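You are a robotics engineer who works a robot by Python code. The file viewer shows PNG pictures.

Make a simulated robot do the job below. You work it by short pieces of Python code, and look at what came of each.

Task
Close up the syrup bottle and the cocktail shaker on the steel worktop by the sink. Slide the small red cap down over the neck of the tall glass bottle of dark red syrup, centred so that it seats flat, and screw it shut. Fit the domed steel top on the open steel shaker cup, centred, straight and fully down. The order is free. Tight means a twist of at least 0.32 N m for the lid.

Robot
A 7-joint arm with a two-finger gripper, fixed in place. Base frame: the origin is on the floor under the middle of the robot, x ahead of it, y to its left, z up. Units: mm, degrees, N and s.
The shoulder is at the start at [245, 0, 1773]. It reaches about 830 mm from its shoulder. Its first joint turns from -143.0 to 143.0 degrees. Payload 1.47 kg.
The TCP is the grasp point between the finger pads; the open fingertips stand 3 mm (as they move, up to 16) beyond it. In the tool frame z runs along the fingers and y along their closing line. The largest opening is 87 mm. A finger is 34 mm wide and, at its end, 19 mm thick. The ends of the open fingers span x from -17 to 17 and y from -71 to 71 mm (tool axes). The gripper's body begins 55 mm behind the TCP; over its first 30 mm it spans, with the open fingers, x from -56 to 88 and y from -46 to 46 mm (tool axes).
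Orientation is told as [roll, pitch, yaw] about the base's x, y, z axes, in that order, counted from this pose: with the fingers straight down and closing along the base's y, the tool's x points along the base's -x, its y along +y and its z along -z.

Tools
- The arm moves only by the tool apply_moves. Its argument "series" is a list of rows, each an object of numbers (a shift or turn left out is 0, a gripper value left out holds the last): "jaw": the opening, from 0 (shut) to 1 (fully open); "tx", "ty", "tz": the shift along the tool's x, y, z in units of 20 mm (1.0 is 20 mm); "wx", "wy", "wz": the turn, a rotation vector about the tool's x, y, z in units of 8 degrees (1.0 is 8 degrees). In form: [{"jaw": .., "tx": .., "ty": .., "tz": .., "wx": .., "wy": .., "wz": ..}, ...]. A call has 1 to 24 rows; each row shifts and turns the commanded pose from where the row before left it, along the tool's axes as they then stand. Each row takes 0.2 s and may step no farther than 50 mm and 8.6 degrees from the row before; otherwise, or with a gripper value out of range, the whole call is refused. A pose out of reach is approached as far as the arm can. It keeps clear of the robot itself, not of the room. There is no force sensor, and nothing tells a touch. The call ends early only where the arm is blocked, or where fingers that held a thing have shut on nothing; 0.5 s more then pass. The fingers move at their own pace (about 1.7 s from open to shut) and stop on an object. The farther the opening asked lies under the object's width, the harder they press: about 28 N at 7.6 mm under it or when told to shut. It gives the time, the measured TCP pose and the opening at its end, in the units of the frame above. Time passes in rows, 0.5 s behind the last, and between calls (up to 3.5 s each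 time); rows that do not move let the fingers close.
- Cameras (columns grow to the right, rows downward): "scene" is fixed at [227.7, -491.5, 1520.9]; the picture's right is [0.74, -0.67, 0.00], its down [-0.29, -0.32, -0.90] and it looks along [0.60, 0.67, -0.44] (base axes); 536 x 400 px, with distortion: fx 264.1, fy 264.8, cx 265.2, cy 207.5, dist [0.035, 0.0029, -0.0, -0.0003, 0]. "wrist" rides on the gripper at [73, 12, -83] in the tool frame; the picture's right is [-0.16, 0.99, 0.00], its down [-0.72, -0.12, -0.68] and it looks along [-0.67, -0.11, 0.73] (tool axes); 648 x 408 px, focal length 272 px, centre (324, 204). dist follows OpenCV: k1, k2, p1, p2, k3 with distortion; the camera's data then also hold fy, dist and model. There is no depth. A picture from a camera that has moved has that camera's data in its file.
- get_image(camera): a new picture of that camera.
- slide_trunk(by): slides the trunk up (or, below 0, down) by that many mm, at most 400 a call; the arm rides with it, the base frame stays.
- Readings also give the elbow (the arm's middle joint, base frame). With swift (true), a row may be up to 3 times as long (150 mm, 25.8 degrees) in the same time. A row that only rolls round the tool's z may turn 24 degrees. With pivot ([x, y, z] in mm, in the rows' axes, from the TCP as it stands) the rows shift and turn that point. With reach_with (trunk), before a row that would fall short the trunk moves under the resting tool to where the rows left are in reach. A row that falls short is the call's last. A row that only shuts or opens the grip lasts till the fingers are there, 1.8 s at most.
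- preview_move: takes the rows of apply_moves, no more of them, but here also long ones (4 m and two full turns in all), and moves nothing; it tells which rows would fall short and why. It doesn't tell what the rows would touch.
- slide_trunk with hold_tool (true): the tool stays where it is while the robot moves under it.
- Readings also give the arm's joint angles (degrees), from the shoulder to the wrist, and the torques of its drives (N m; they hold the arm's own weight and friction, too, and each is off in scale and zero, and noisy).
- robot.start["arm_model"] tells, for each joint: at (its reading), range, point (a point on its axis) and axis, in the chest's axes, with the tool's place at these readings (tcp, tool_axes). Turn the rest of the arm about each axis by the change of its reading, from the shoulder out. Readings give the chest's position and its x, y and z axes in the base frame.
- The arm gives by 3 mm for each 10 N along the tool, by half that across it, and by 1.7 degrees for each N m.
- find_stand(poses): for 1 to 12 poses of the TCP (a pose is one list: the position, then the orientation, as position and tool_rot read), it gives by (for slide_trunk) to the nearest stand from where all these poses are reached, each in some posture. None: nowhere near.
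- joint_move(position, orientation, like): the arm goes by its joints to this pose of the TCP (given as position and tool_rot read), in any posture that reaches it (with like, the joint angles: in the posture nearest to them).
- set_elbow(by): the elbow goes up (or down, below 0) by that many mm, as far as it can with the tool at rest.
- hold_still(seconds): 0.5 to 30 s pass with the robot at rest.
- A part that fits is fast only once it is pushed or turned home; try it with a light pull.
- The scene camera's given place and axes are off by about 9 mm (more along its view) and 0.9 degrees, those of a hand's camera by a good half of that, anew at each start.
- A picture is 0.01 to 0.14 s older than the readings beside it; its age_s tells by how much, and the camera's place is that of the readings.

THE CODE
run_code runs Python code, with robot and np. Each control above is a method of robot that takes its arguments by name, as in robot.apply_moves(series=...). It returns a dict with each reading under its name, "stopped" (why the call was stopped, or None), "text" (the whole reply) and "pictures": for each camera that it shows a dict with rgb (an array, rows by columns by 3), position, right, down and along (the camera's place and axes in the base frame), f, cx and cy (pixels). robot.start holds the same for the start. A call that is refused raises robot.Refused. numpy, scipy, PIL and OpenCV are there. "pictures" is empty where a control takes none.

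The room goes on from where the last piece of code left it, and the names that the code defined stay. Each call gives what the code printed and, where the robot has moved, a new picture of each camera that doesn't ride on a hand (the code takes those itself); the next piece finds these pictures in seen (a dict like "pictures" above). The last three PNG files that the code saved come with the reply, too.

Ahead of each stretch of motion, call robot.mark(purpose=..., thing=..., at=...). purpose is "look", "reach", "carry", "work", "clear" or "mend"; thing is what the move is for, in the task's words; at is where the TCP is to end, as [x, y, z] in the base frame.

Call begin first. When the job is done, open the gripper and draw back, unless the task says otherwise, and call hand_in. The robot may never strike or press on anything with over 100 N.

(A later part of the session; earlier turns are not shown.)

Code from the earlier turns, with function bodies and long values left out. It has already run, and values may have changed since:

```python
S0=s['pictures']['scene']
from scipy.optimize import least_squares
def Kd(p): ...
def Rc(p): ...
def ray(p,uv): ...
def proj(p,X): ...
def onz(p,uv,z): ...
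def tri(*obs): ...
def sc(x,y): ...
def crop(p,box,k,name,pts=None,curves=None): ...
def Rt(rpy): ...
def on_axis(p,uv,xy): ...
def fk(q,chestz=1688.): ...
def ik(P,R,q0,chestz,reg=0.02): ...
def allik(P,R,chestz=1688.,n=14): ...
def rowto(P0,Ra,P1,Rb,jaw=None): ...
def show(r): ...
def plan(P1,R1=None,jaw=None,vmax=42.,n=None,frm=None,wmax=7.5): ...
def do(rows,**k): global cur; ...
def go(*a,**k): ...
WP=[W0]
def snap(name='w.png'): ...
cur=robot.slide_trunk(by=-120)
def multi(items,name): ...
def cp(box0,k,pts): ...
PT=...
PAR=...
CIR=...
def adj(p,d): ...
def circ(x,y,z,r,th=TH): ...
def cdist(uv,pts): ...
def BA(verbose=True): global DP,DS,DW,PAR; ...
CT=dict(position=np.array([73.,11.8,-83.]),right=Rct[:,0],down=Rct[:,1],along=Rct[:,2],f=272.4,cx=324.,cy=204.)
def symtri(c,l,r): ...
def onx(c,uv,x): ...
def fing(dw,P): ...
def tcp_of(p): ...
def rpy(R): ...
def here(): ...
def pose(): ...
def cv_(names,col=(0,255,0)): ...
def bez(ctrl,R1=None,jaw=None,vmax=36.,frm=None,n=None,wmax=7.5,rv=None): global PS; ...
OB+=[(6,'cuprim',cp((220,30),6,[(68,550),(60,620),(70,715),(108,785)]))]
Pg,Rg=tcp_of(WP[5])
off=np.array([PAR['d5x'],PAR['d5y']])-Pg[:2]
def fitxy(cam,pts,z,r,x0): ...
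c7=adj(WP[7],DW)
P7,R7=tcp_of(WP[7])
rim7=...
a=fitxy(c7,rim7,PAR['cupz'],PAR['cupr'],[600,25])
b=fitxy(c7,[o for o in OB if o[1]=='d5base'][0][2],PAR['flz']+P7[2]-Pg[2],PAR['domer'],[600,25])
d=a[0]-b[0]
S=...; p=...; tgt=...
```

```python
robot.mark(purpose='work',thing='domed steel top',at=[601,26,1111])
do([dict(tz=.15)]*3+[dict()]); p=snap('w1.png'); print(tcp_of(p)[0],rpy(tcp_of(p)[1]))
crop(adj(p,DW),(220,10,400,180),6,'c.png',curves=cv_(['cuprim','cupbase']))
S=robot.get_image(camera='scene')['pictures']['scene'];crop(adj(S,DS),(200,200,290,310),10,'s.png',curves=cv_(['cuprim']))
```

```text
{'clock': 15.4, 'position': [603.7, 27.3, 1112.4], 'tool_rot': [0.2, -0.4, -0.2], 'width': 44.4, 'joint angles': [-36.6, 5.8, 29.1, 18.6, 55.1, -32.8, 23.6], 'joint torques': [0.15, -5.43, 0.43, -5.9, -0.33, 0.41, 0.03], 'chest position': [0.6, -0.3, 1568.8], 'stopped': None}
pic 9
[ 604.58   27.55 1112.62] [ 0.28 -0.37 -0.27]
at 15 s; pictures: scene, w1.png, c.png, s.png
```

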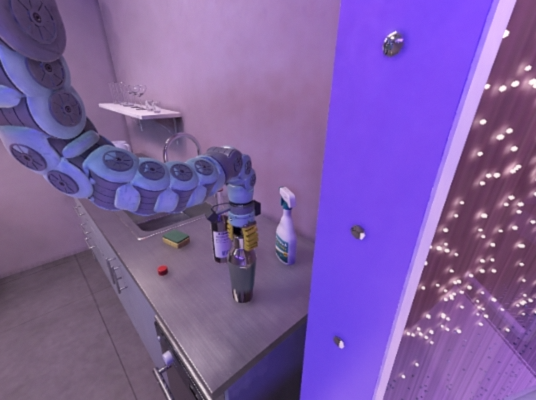

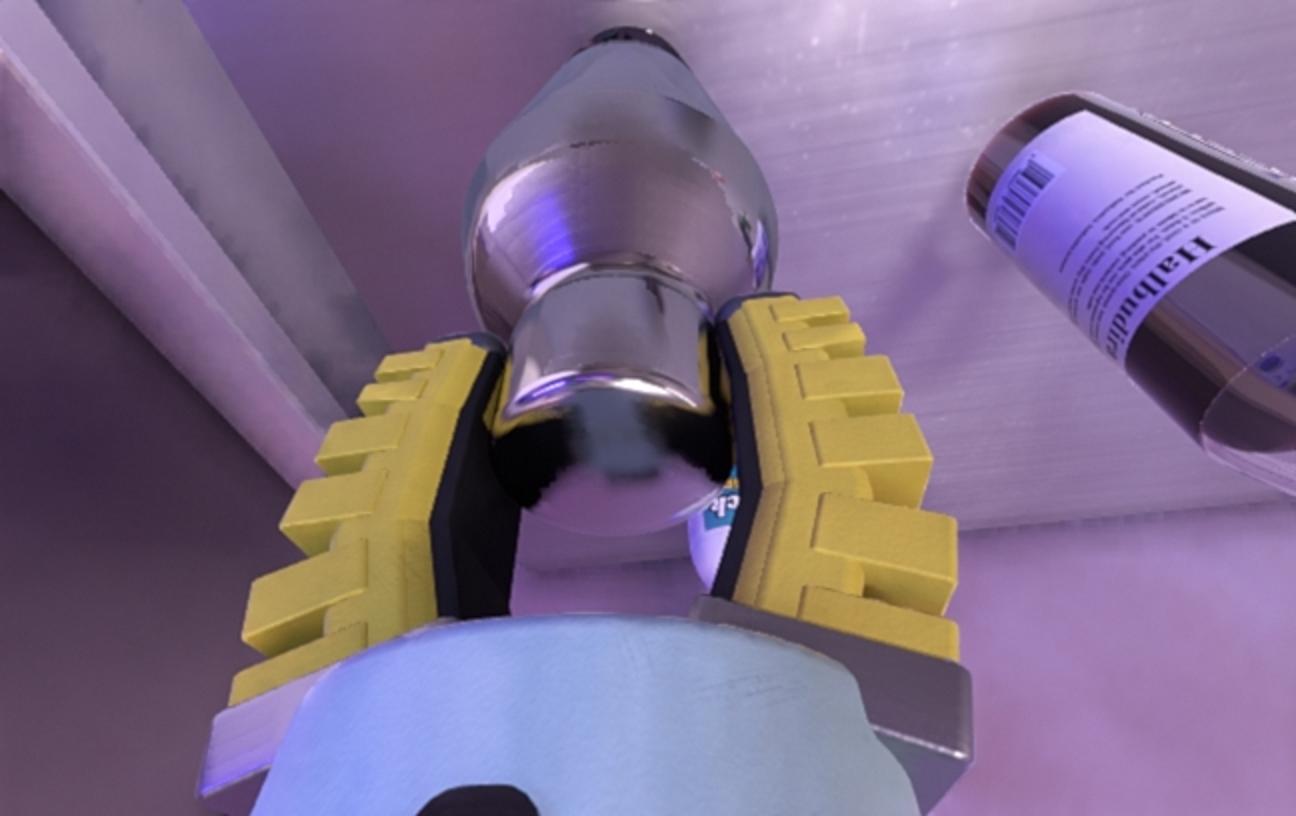

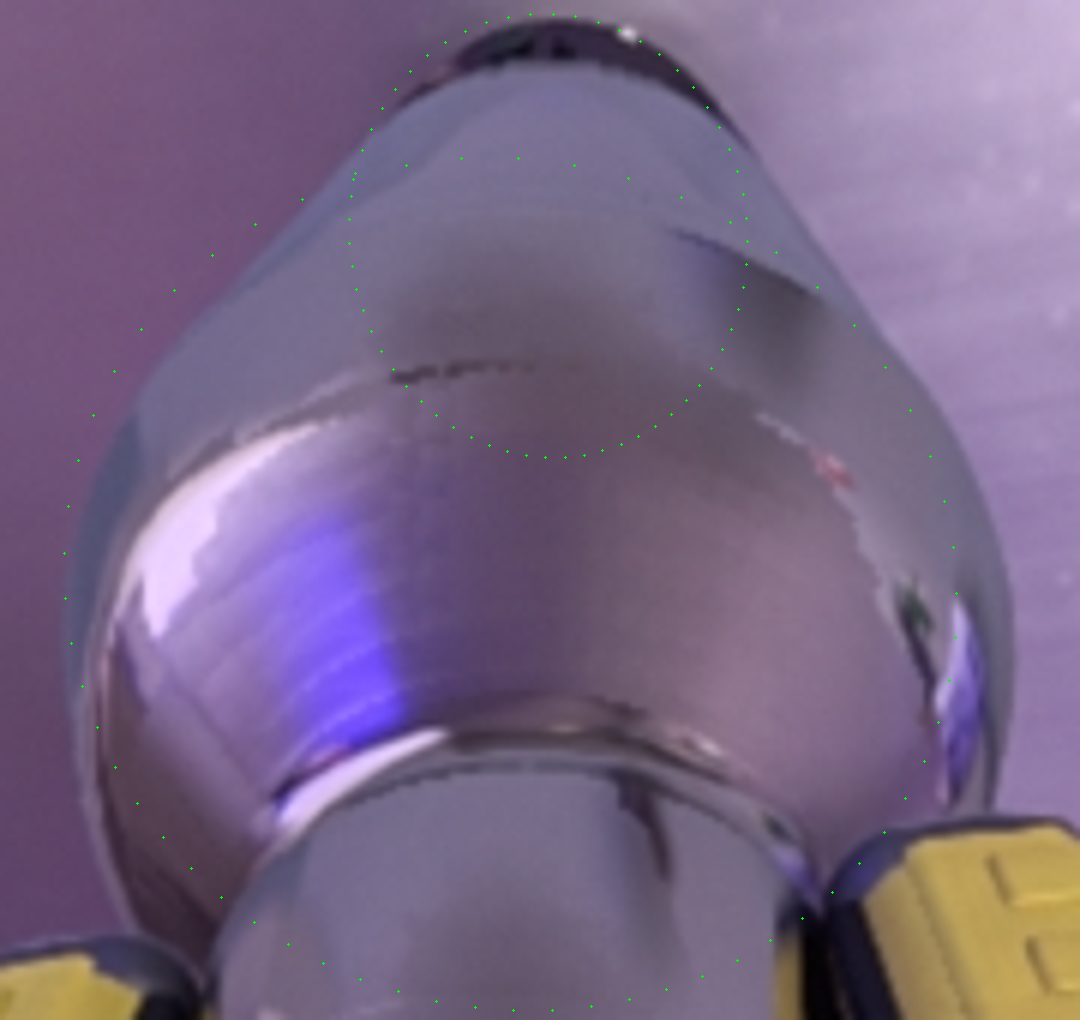

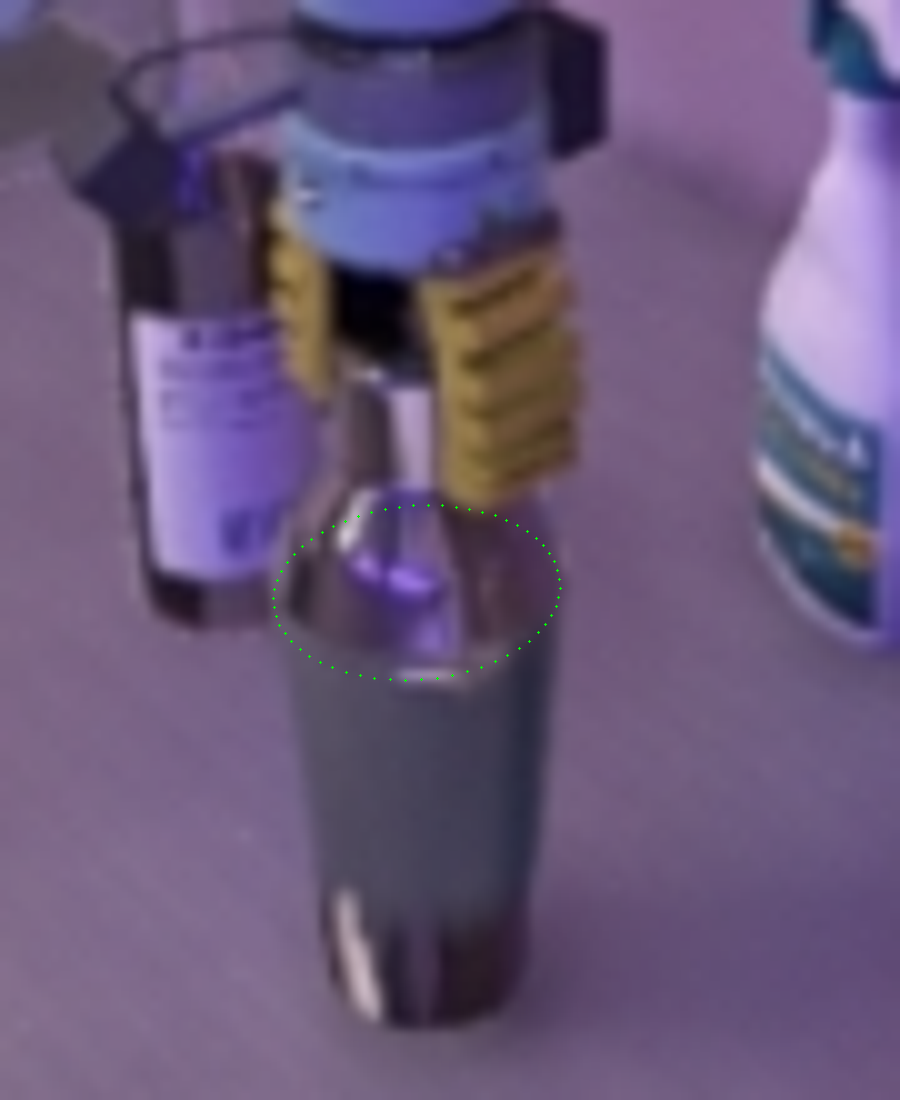

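```python
S9=S
robot.mark(purpose='work',thing='domed steel top',at=[601,26,1120])
do([dict(tz=-.3),dict(tz=-.3),dict(tz=-.2)]); p=snap('w1.png'); print(tcp_of(p)[0],rpy(tcp_of(p)[1]))
crop(adj(p,DW),(220,10,400,180),6,'c.png',curves=cv_(['cuprim','cupbase']))
S=robot.get_image(camera='scene')['pictures']['scene'];multi([(adj(S9,DS),(215,220,275,310),10,cv_(['cupbase'])),(adj(S,DS),(215,220,275,310),10,cv_(['cupbase']))],'s.png')
```

```text
{'clock': 16.2, 'position': [600.4, 26.0, 1120.1], 'tool_rot': [0.2, -0.6, -0.4], 'width': 43.7, 'joint angles': [-34.7, 5.7, 29.4, 19.6, 56.3, -33.4, 25.1], 'joint torques': [-0.13, 9.73, 5.55, 3.14, -0.02, 0.24, -0.08], 'chest position': [0.3, -0.1, 1568.4], 'stopped': None}
pic 10
[ 600.2    25.28 1120.37] [ 0.22 -0.47 -0.42]
at 16 s; pictures: scene, w1.png, c.png, s.png
```

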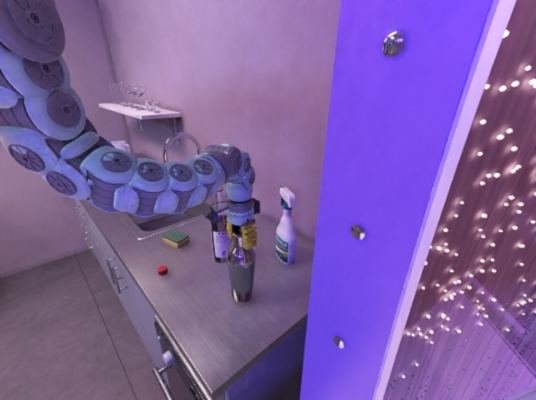

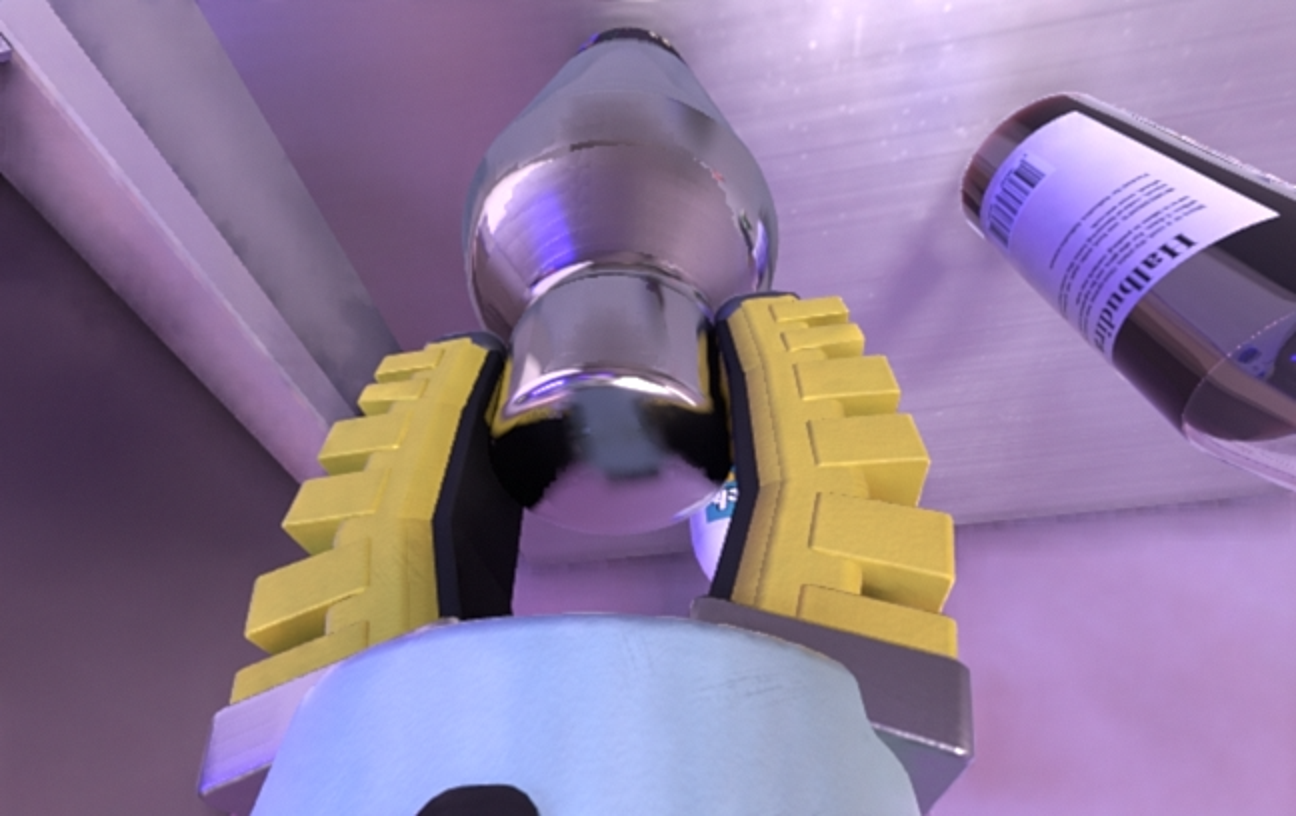

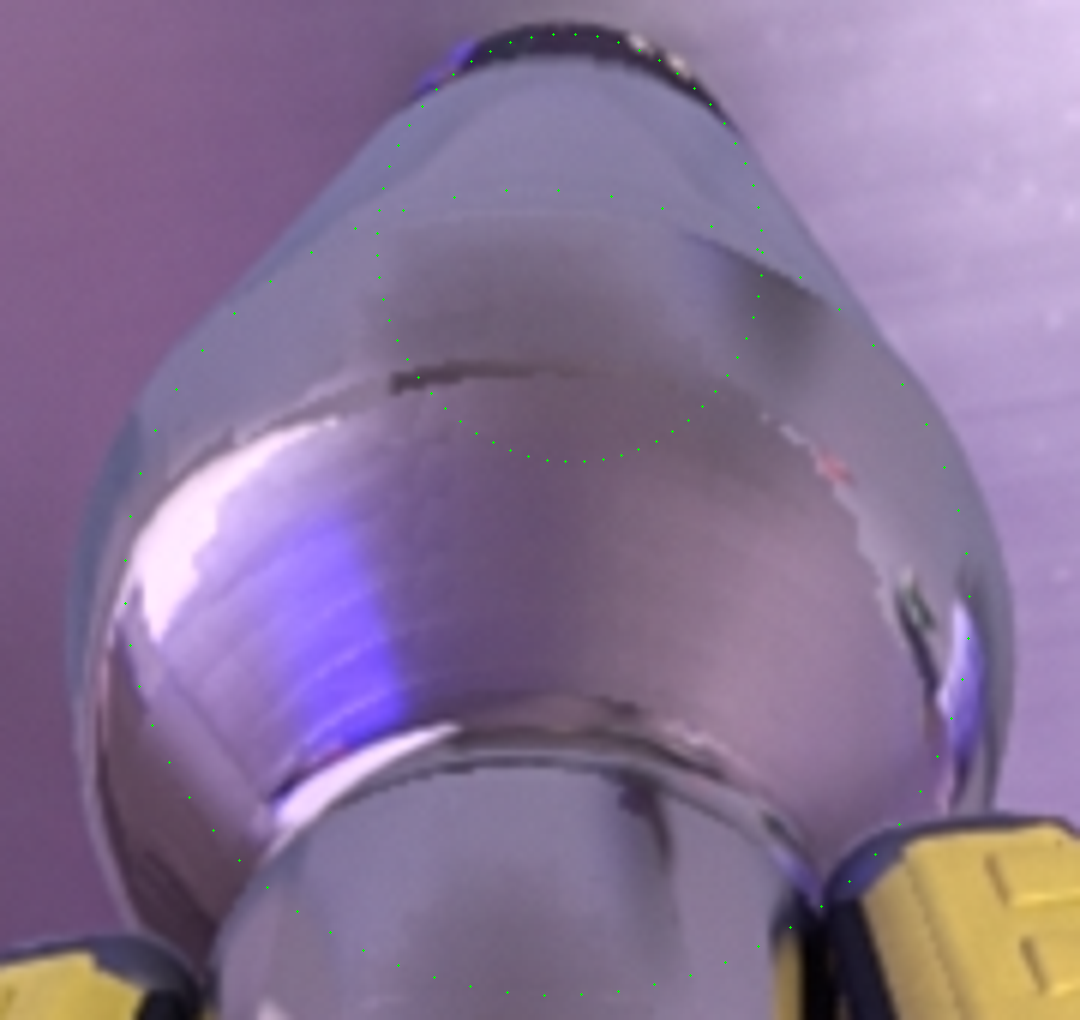

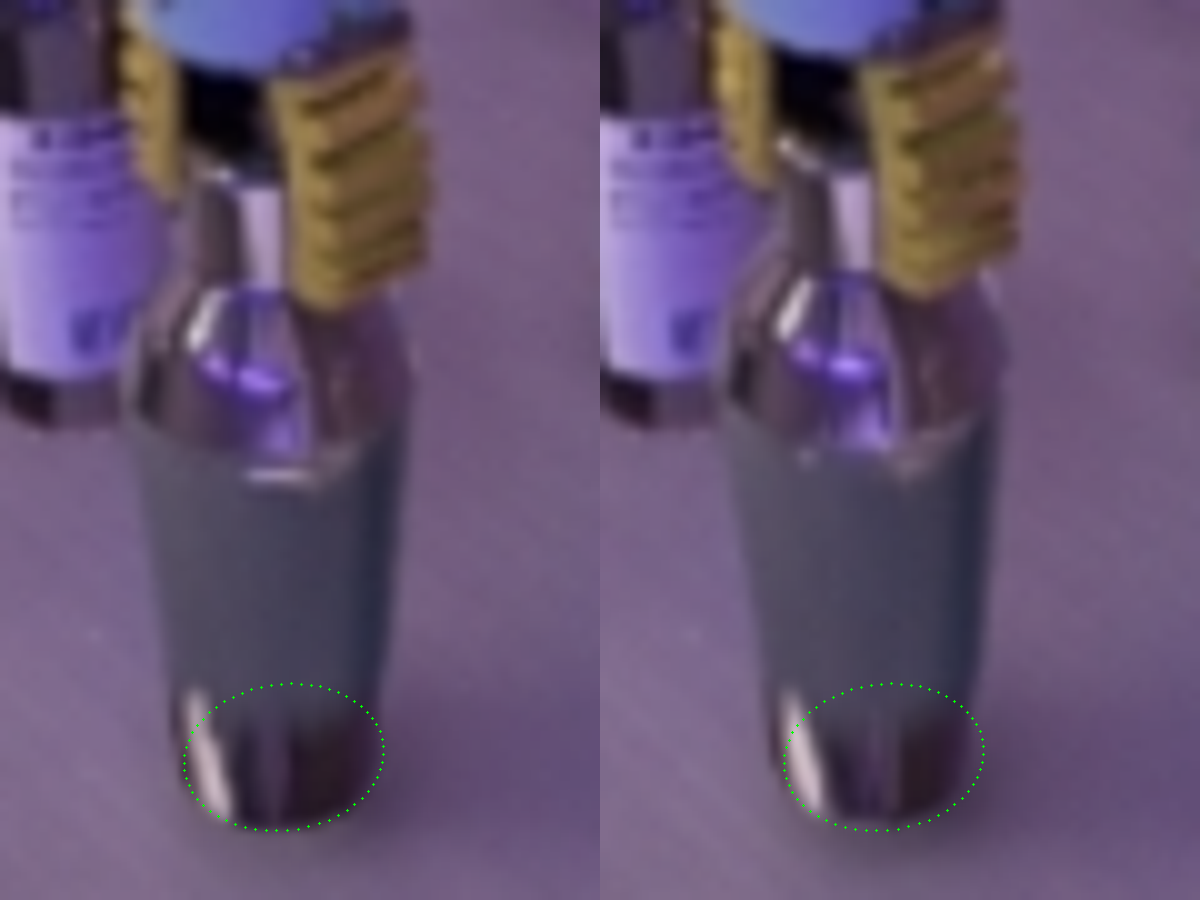

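```python
robot.mark(purpose='carry',thing='cocktail shaker',at=[601,26,1113])
do([dict(tz=.2),dict(tz=.15)])
robot.mark(purpose='clear',thing='domed steel top',at=[600,26,1165])
do([dict(jaw=.75),dict(tz=-.6),dict(tz=-1.2),dict(tz=-.8)])
p=snap('w1.png'); print(tcp_of(p)[0],rpy(tcp_of(p)[1]))
S=robot.get_image(camera='scene')['pictures']['scene'];multi([(adj(S,DS),(205,200,285,310),9,cv_(['cupbase']))],'s.png')
c=adj(CT,DW)
for l,r in zip(cp((190,15),4,[(125,640),(97,698),(190,604),(250,635),(215,640),(168,755),(107,980)]),cp((190,15),4,[(780,552),(803,608),(755,522),(672,565),(697,578),(730,685),(757,912)])): print(onx(c,l,17),onx(c,r,17),onx(c,l,12),onx(c,r,12),symtri(c,l,r)[0])
```

```text
{'clock': 16.9, 'position': [600.5, 26.8, 1112.7], 'tool_rot': [0.2, -0.6, -0.4], 'width': 43.7, 'joint angles': [-35.6, 5.7, 29.0, 19.1, 55.3, -33.0, 24.4], 'joint torques': [0.01, 10.19, 6.05, 3.68, -0.01, 0.33, 0.0], 'chest position': [0.3, -0.1, 1568.5], 'stopped': None}
{'clock': 18.8, 'position': [602.4, 24.9, 1167.4], 'tool_rot': [0.2, -0.7, -0.5], 'width': 66.9, 'joint angles': [-28.1, 7.1, 30.3, 22.6, 60.7, -36.9, 28.9], 'joint torques': [-0.47, 8.09, 3.82, 2.01, -0.06, 0.06, -0.07], 'chest position': [0.4, -0.1, 1568.5], 'stopped': None}
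pic 11
[ 602.38   25.3  1165.96] [ 0.16 -0.61 -0.49]
[ 17.   -31.36   0.89] [17.   30.8   0.98] [ 12.   -35.66   8.43] [12.   32.04  8.53] [17.96 30.55 -0.51]
[ 17.   -31.54  -7.76] [17.   31.24 -7.84] [ 12.   -35.86  -0.99] [12.   32.52 -1.08] [17.47 31.12 -8.43]
[ 17.   -25.99   5.67] [17.   29.4   6.54] [ 12.   -29.81  13.63] [12.   30.52 14.59] [11.05 30.69 15.66]
[ 17.   -18.53  -1.04] [17.   21.08  1.21] [ 12.   -21.69   6.33] [12.   21.45  8.78] [13.07 21.35  5.99]
[ 17.   -21.93  -1.1 ] [17.   23.06 -1.38] [ 12.   -25.38   6.26] [12.   23.62  5.96] [14.96 23.29  1.75]
[ 17.   -22.52 -16.88] [ 17.    23.93 -16.7 ] [ 12.   -26.04 -10.92] [ 12.    24.56 -10.73] [ 14.62  24.23 -13.95]
[ 17.   -21.07 -39.58] [ 17.    22.59 -39.4 ] [ 12.   -24.46 -35.66] [ 12.    23.1  -35.45] [ 14.44  22.85 -37.47]
at 19 s; pictures: scene, w1.png, s.png
```

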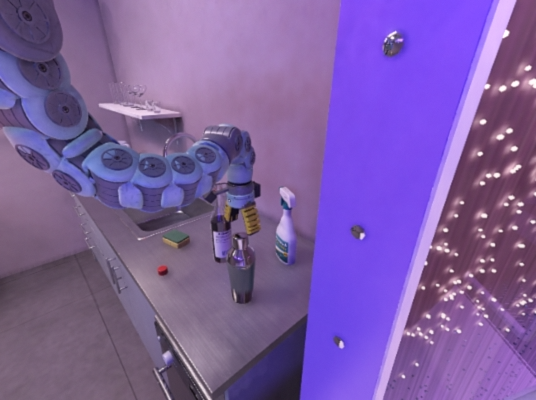

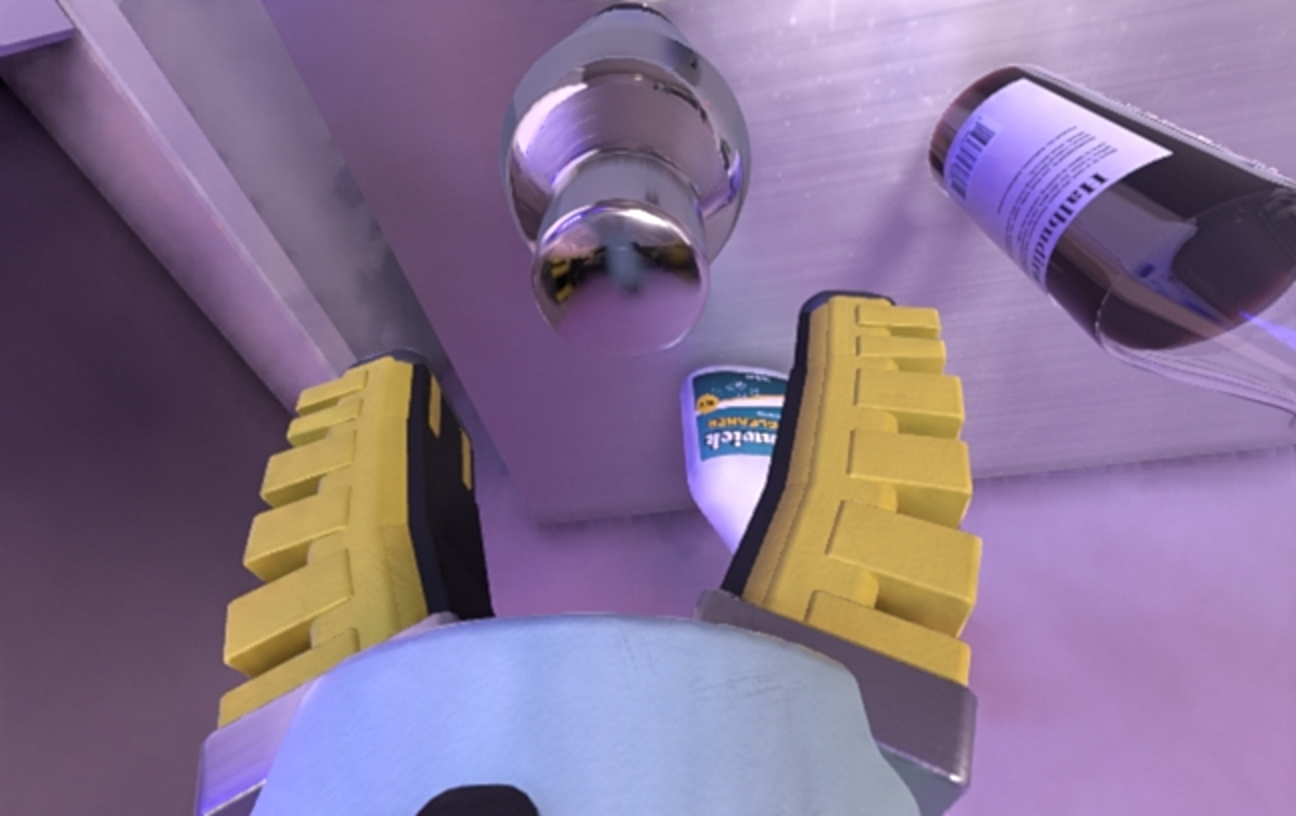

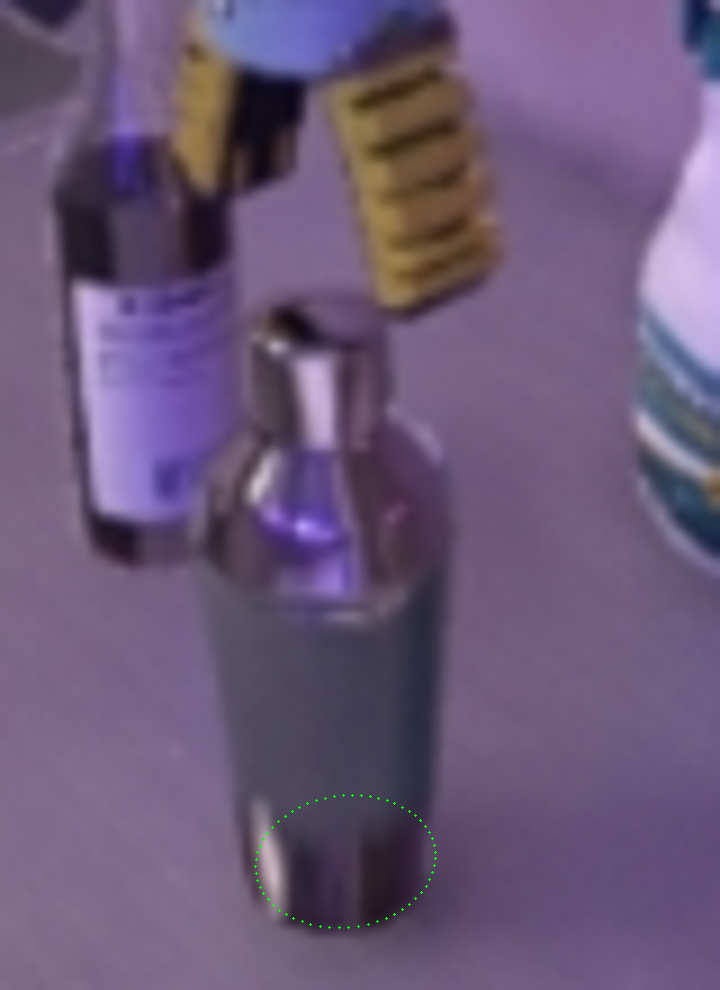

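```python
crop(adj(WP[11],DW),(240,0,390,185),6,'a.png')
multi([(WP[1],(528,215,592,270),12),(S0,(205,175,235,205),20)],'b.png')
multi([(WP[6],(430,65,530,165),7),(WP[7],(468,38,568,138),7)],'c.png')
```

```text
at 19 s; pictures: a.png, b.png, c.png
```

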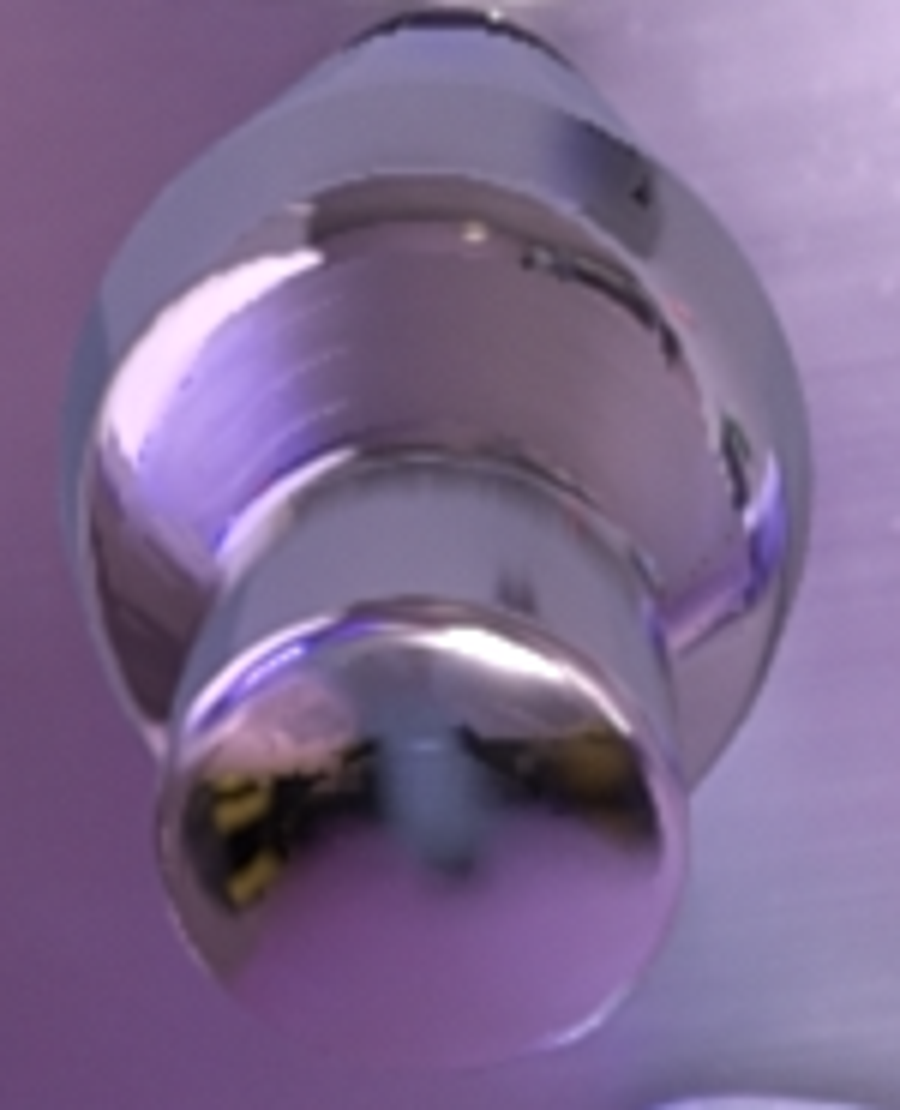

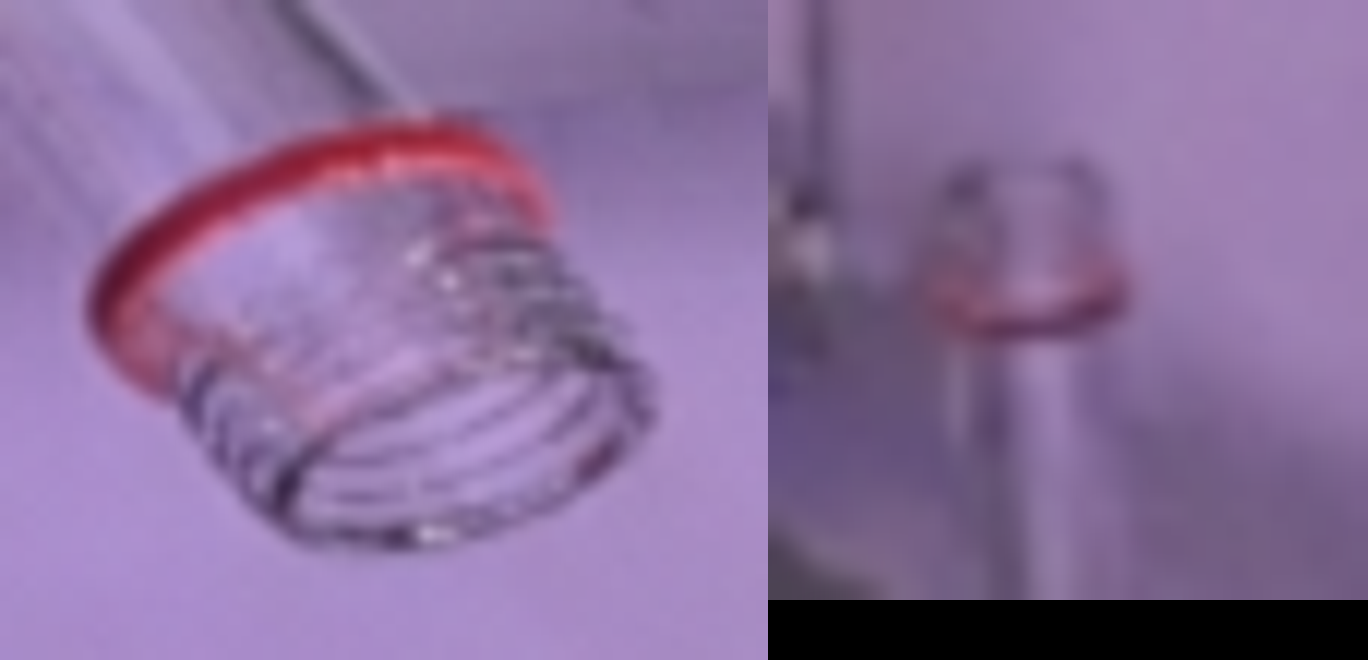

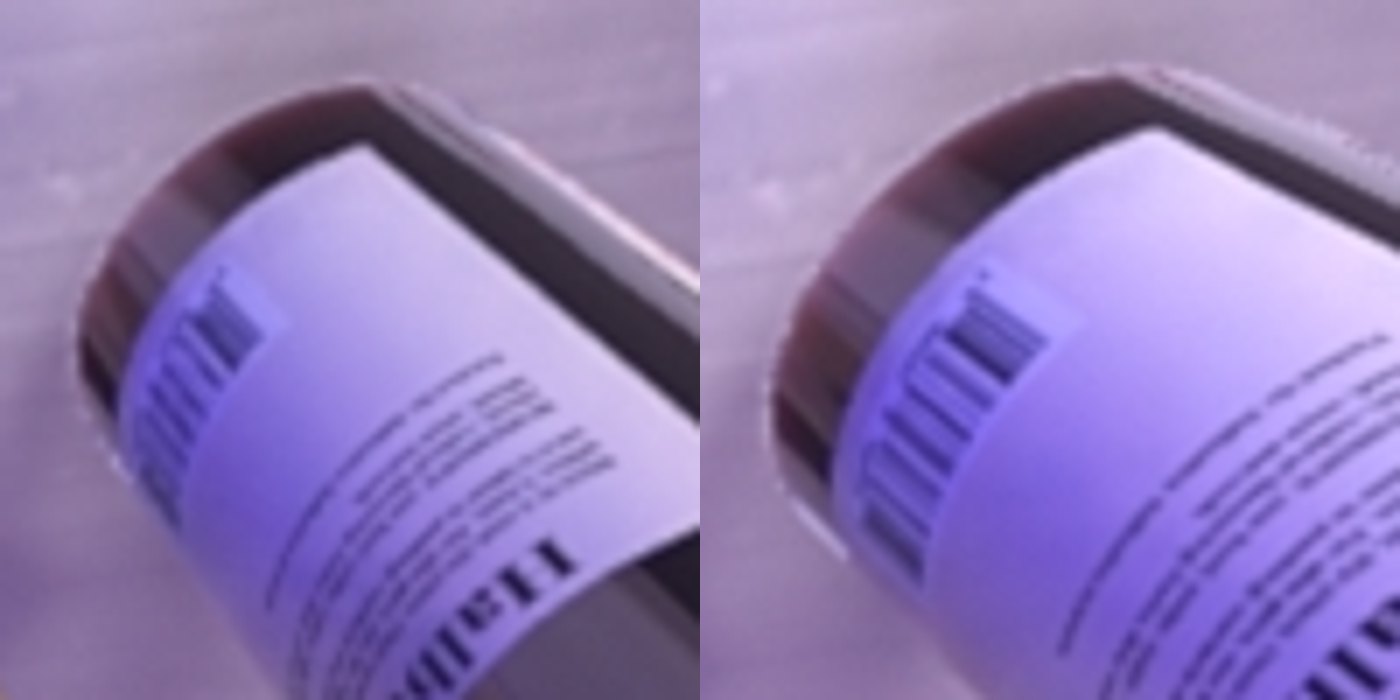

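```python
PAR.update(bx=660,by=230,ringz=1185,ringr=16,mz=1203,mr=13,lbz=935,lbr=36)
CIR.update(ring=('bx','by','ringz','ringr'),mouth=('bx','by','mz','mr'),lab=('bx','by','lbz','lbr'))
OB+=[(1,'ring',cp((528,215),12,[(85,310),(110,250),(190,190),(300,140),(420,120),(490,128)]))]
OB+=[('s','ring',cp((205,175),20,[(162,310),(200,335),(262,340),(330,325),(365,295)]))]
OB+=[(1,'mouth',cp((528,215),12,[(275,505),(305,450),(400,395),(560,355),(630,365),(657,405),(610,470),(520,522),(420,550),(320,547)]))]
OB+=[('s','mouth',cp((205,175),20,[(175,190),(200,168),(255,157),(320,163),(342,185)]))]
OB+=[(6,'lab',cp((430,65),7,[(365,142),(290,175),(210,243),(150,325),(120,410)]))]
OB+=[(7,'lab',cp((468,38),7,[(460,126),(380,155),(280,222),(190,325),(135,450)]))]
OB+=[(0,'lab',cp((420,0),6,[(1085,84),(1010,120),(940,185),(885,270),(873,330)]))]
PT['labc']=[(6,cp((430,65),7,[(365,142)])[0]),(7,cp((468,38),7,[(460,126)])[0]),(0,cp((420,0),6,[(1088,83)])[0]),(3,cp((345,140),5,[(205,319)])[0])]
BA(False)
c11=adj(WP[11],DW)
kt=cp((240,0),6,[(420,597),(310,622),(220,685),(162,790),(175,910),(235,1000),(420,1068),(570,1038),(650,950),(690,830),(650,720),(545,625)])
fl=cp((240,0),6,[(230,135),(160,195),(105,280),(570,112),(650,160),(720,225),(775,310)])
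sk=cp((240,0),6,[(60,490),(75,570),(105,660),(150,745),(812,510),(792,610),(755,700),(705,775)])
def f(x): return np.r_[cdist(proj(c11,circ(x[0],x[1],x[2]+PAR['ktz']-PAR['flz'],PAR['ktr'])),kt),cdist(proj(c11,circ(x[3],x[4],x[2],PAR['domer'])),fl),cdist(proj(c11,circ(x[3],x[4],x[2]+PAR['skz']-PAR['flz'],PAR['skr'])),sk)]
s=least_squares(f,[600,25,1051,600,25]);print('seated',s.x,s.fun.std())
rows=bez([[540,110,1170],[461,297,1150],[461.3,297.5,1090]],Rt([0,0,115]),jaw=.58,wmax=8.3)
print(len(rows),robot.preview_move(series=rows)['text'])
```

```text
DW [ 4.94 -0.09 -1.19  0.    0.42  0.08] [0.31 2.24 2.46 0.11 0.1  0.06] 
DS [-2.39  1.04  8.29  0.07  0.16 -0.04] [3.69 3.91 3.41 0.27 0.24 0.2 ]
{'zt': (911.7, 3.2), 'cupx': (599.9, 1.6), 'cupy': (24.6, 0.7), 'cupz': (1051.0, 3.0), 'cupr': (41.3, 0.2), 'cuprb': (30.9, 0.7), 'domex': (454.2, 1.6), 'domey': (154.3, 0.6), 'domer': (43.0, 0.3), 'domesz': (938.1, 3.3), 'domesr': (37.6, 0.2), 'kbz': (966.0, 3.3), 'kr': (22.4, 0.3), 'ktz': (999.0, 3.1), 'capx': (461.5, 1.6), 'capy': (297.5, 0.8), 'capr': (15.9, 0.3), 'capz': (930.5, 3.1), 'skz': (934.1, 3.4), 'skr': (41.1, 0.4), 'ktr': (21.8, 0.1), 'captr': (15.3, 0.1), 'flz': (921.7, 3.3), 'd5x': (454.4, 1.6), 'd5y': (152.4, 0.7), 'bx': (661.9, 2.1), 'by': (226.0, 1.5), 'ringz': (1187.1, 3.2), 'ringr': (16.4, 0.7), 'mz': (1207.5, 3.1), 'mr': (12.8, 0.3), 'lbz': (940.3, 4.0), 'lbr': (36.6, 1.3)}
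seated [ 597.88   25.61 1052.68  598.69   25.07] 0.5551431095117758
15 every row is in reach
at 19 s; pictures: scene
```

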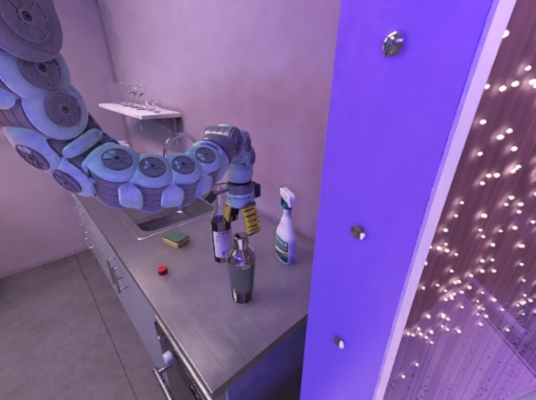

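```python
robot.mark(purpose='reach',thing='small red cap',at=[461.5,297.5,929])
do(rows); p=snap('w1.png'); print(tcp_of(p)[0],rpy(tcp_of(p)[1]))
if not cur['stopped']:
    cur=robot.slide_trunk(by=-115); show(cur); p=snap('w2.png'); print(tcp_of(p)[0],rpy(tcp_of(p)[1]))
    def around(p,X,h):
        u,v=proj(adj(p,DW),X)[0];return (int(u)-h,int(v)-h,int(u)+h,int(v)+h)
    X=[PAR['capx'],PAR['capy'],921];bx=[around(WP[-2],X,30),around(WP[-1],X,50)];print(bx)
    multi([(adj(WP[-2],DW),bx[0],10,cv_(['captop','capbase'])),(adj(WP[-1],DW),bx[1],8,cv_(['captop','capbase']))],'c.png')
```

```text
{'clock': 22.3, 'position': [460.1, 298.2, 1090.0], 'tool_rot': [0.2, -0.2, 115.3], 'width': 51.7, 'joint angles': [-84.2, 7.4, 24.1, 17.0, 44.4, -32.2, -47.5], 'joint torques': [0.35, 8.01, 4.72, 2.04, -0.02, 0.0, -0.02], 'chest position': [-0.7, 0.3, 1567.2], 'stopped': None}
pic 12
[ 458.59  299.05 1090.8 ] [  0.18  -0.11 115.36]
{'clock': 24.2, 'position': [460.0, 297.7, 977.5], 'tool_rot': [0.1, -0.1, 115.1], 'width': 51.7, 'joint angles': [-85.8, 7.3, 25.1, 16.7, 46.1, -32.0, -47.1], 'joint torques': [-0.51, 7.56, 4.89, 2.41, -0.07, 0.04, -0.1], 'chest position': [1.0, -1.1, 1452.6], 'stopped': None}
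pic 13
[459.42 298.   976.51] [  0.19  -0.04 114.96]
[(282, 35, 342, 95), (258, 80, 358, 180)]
at 24 s; pictures: scene, w1.png, w2.png, c.png
```

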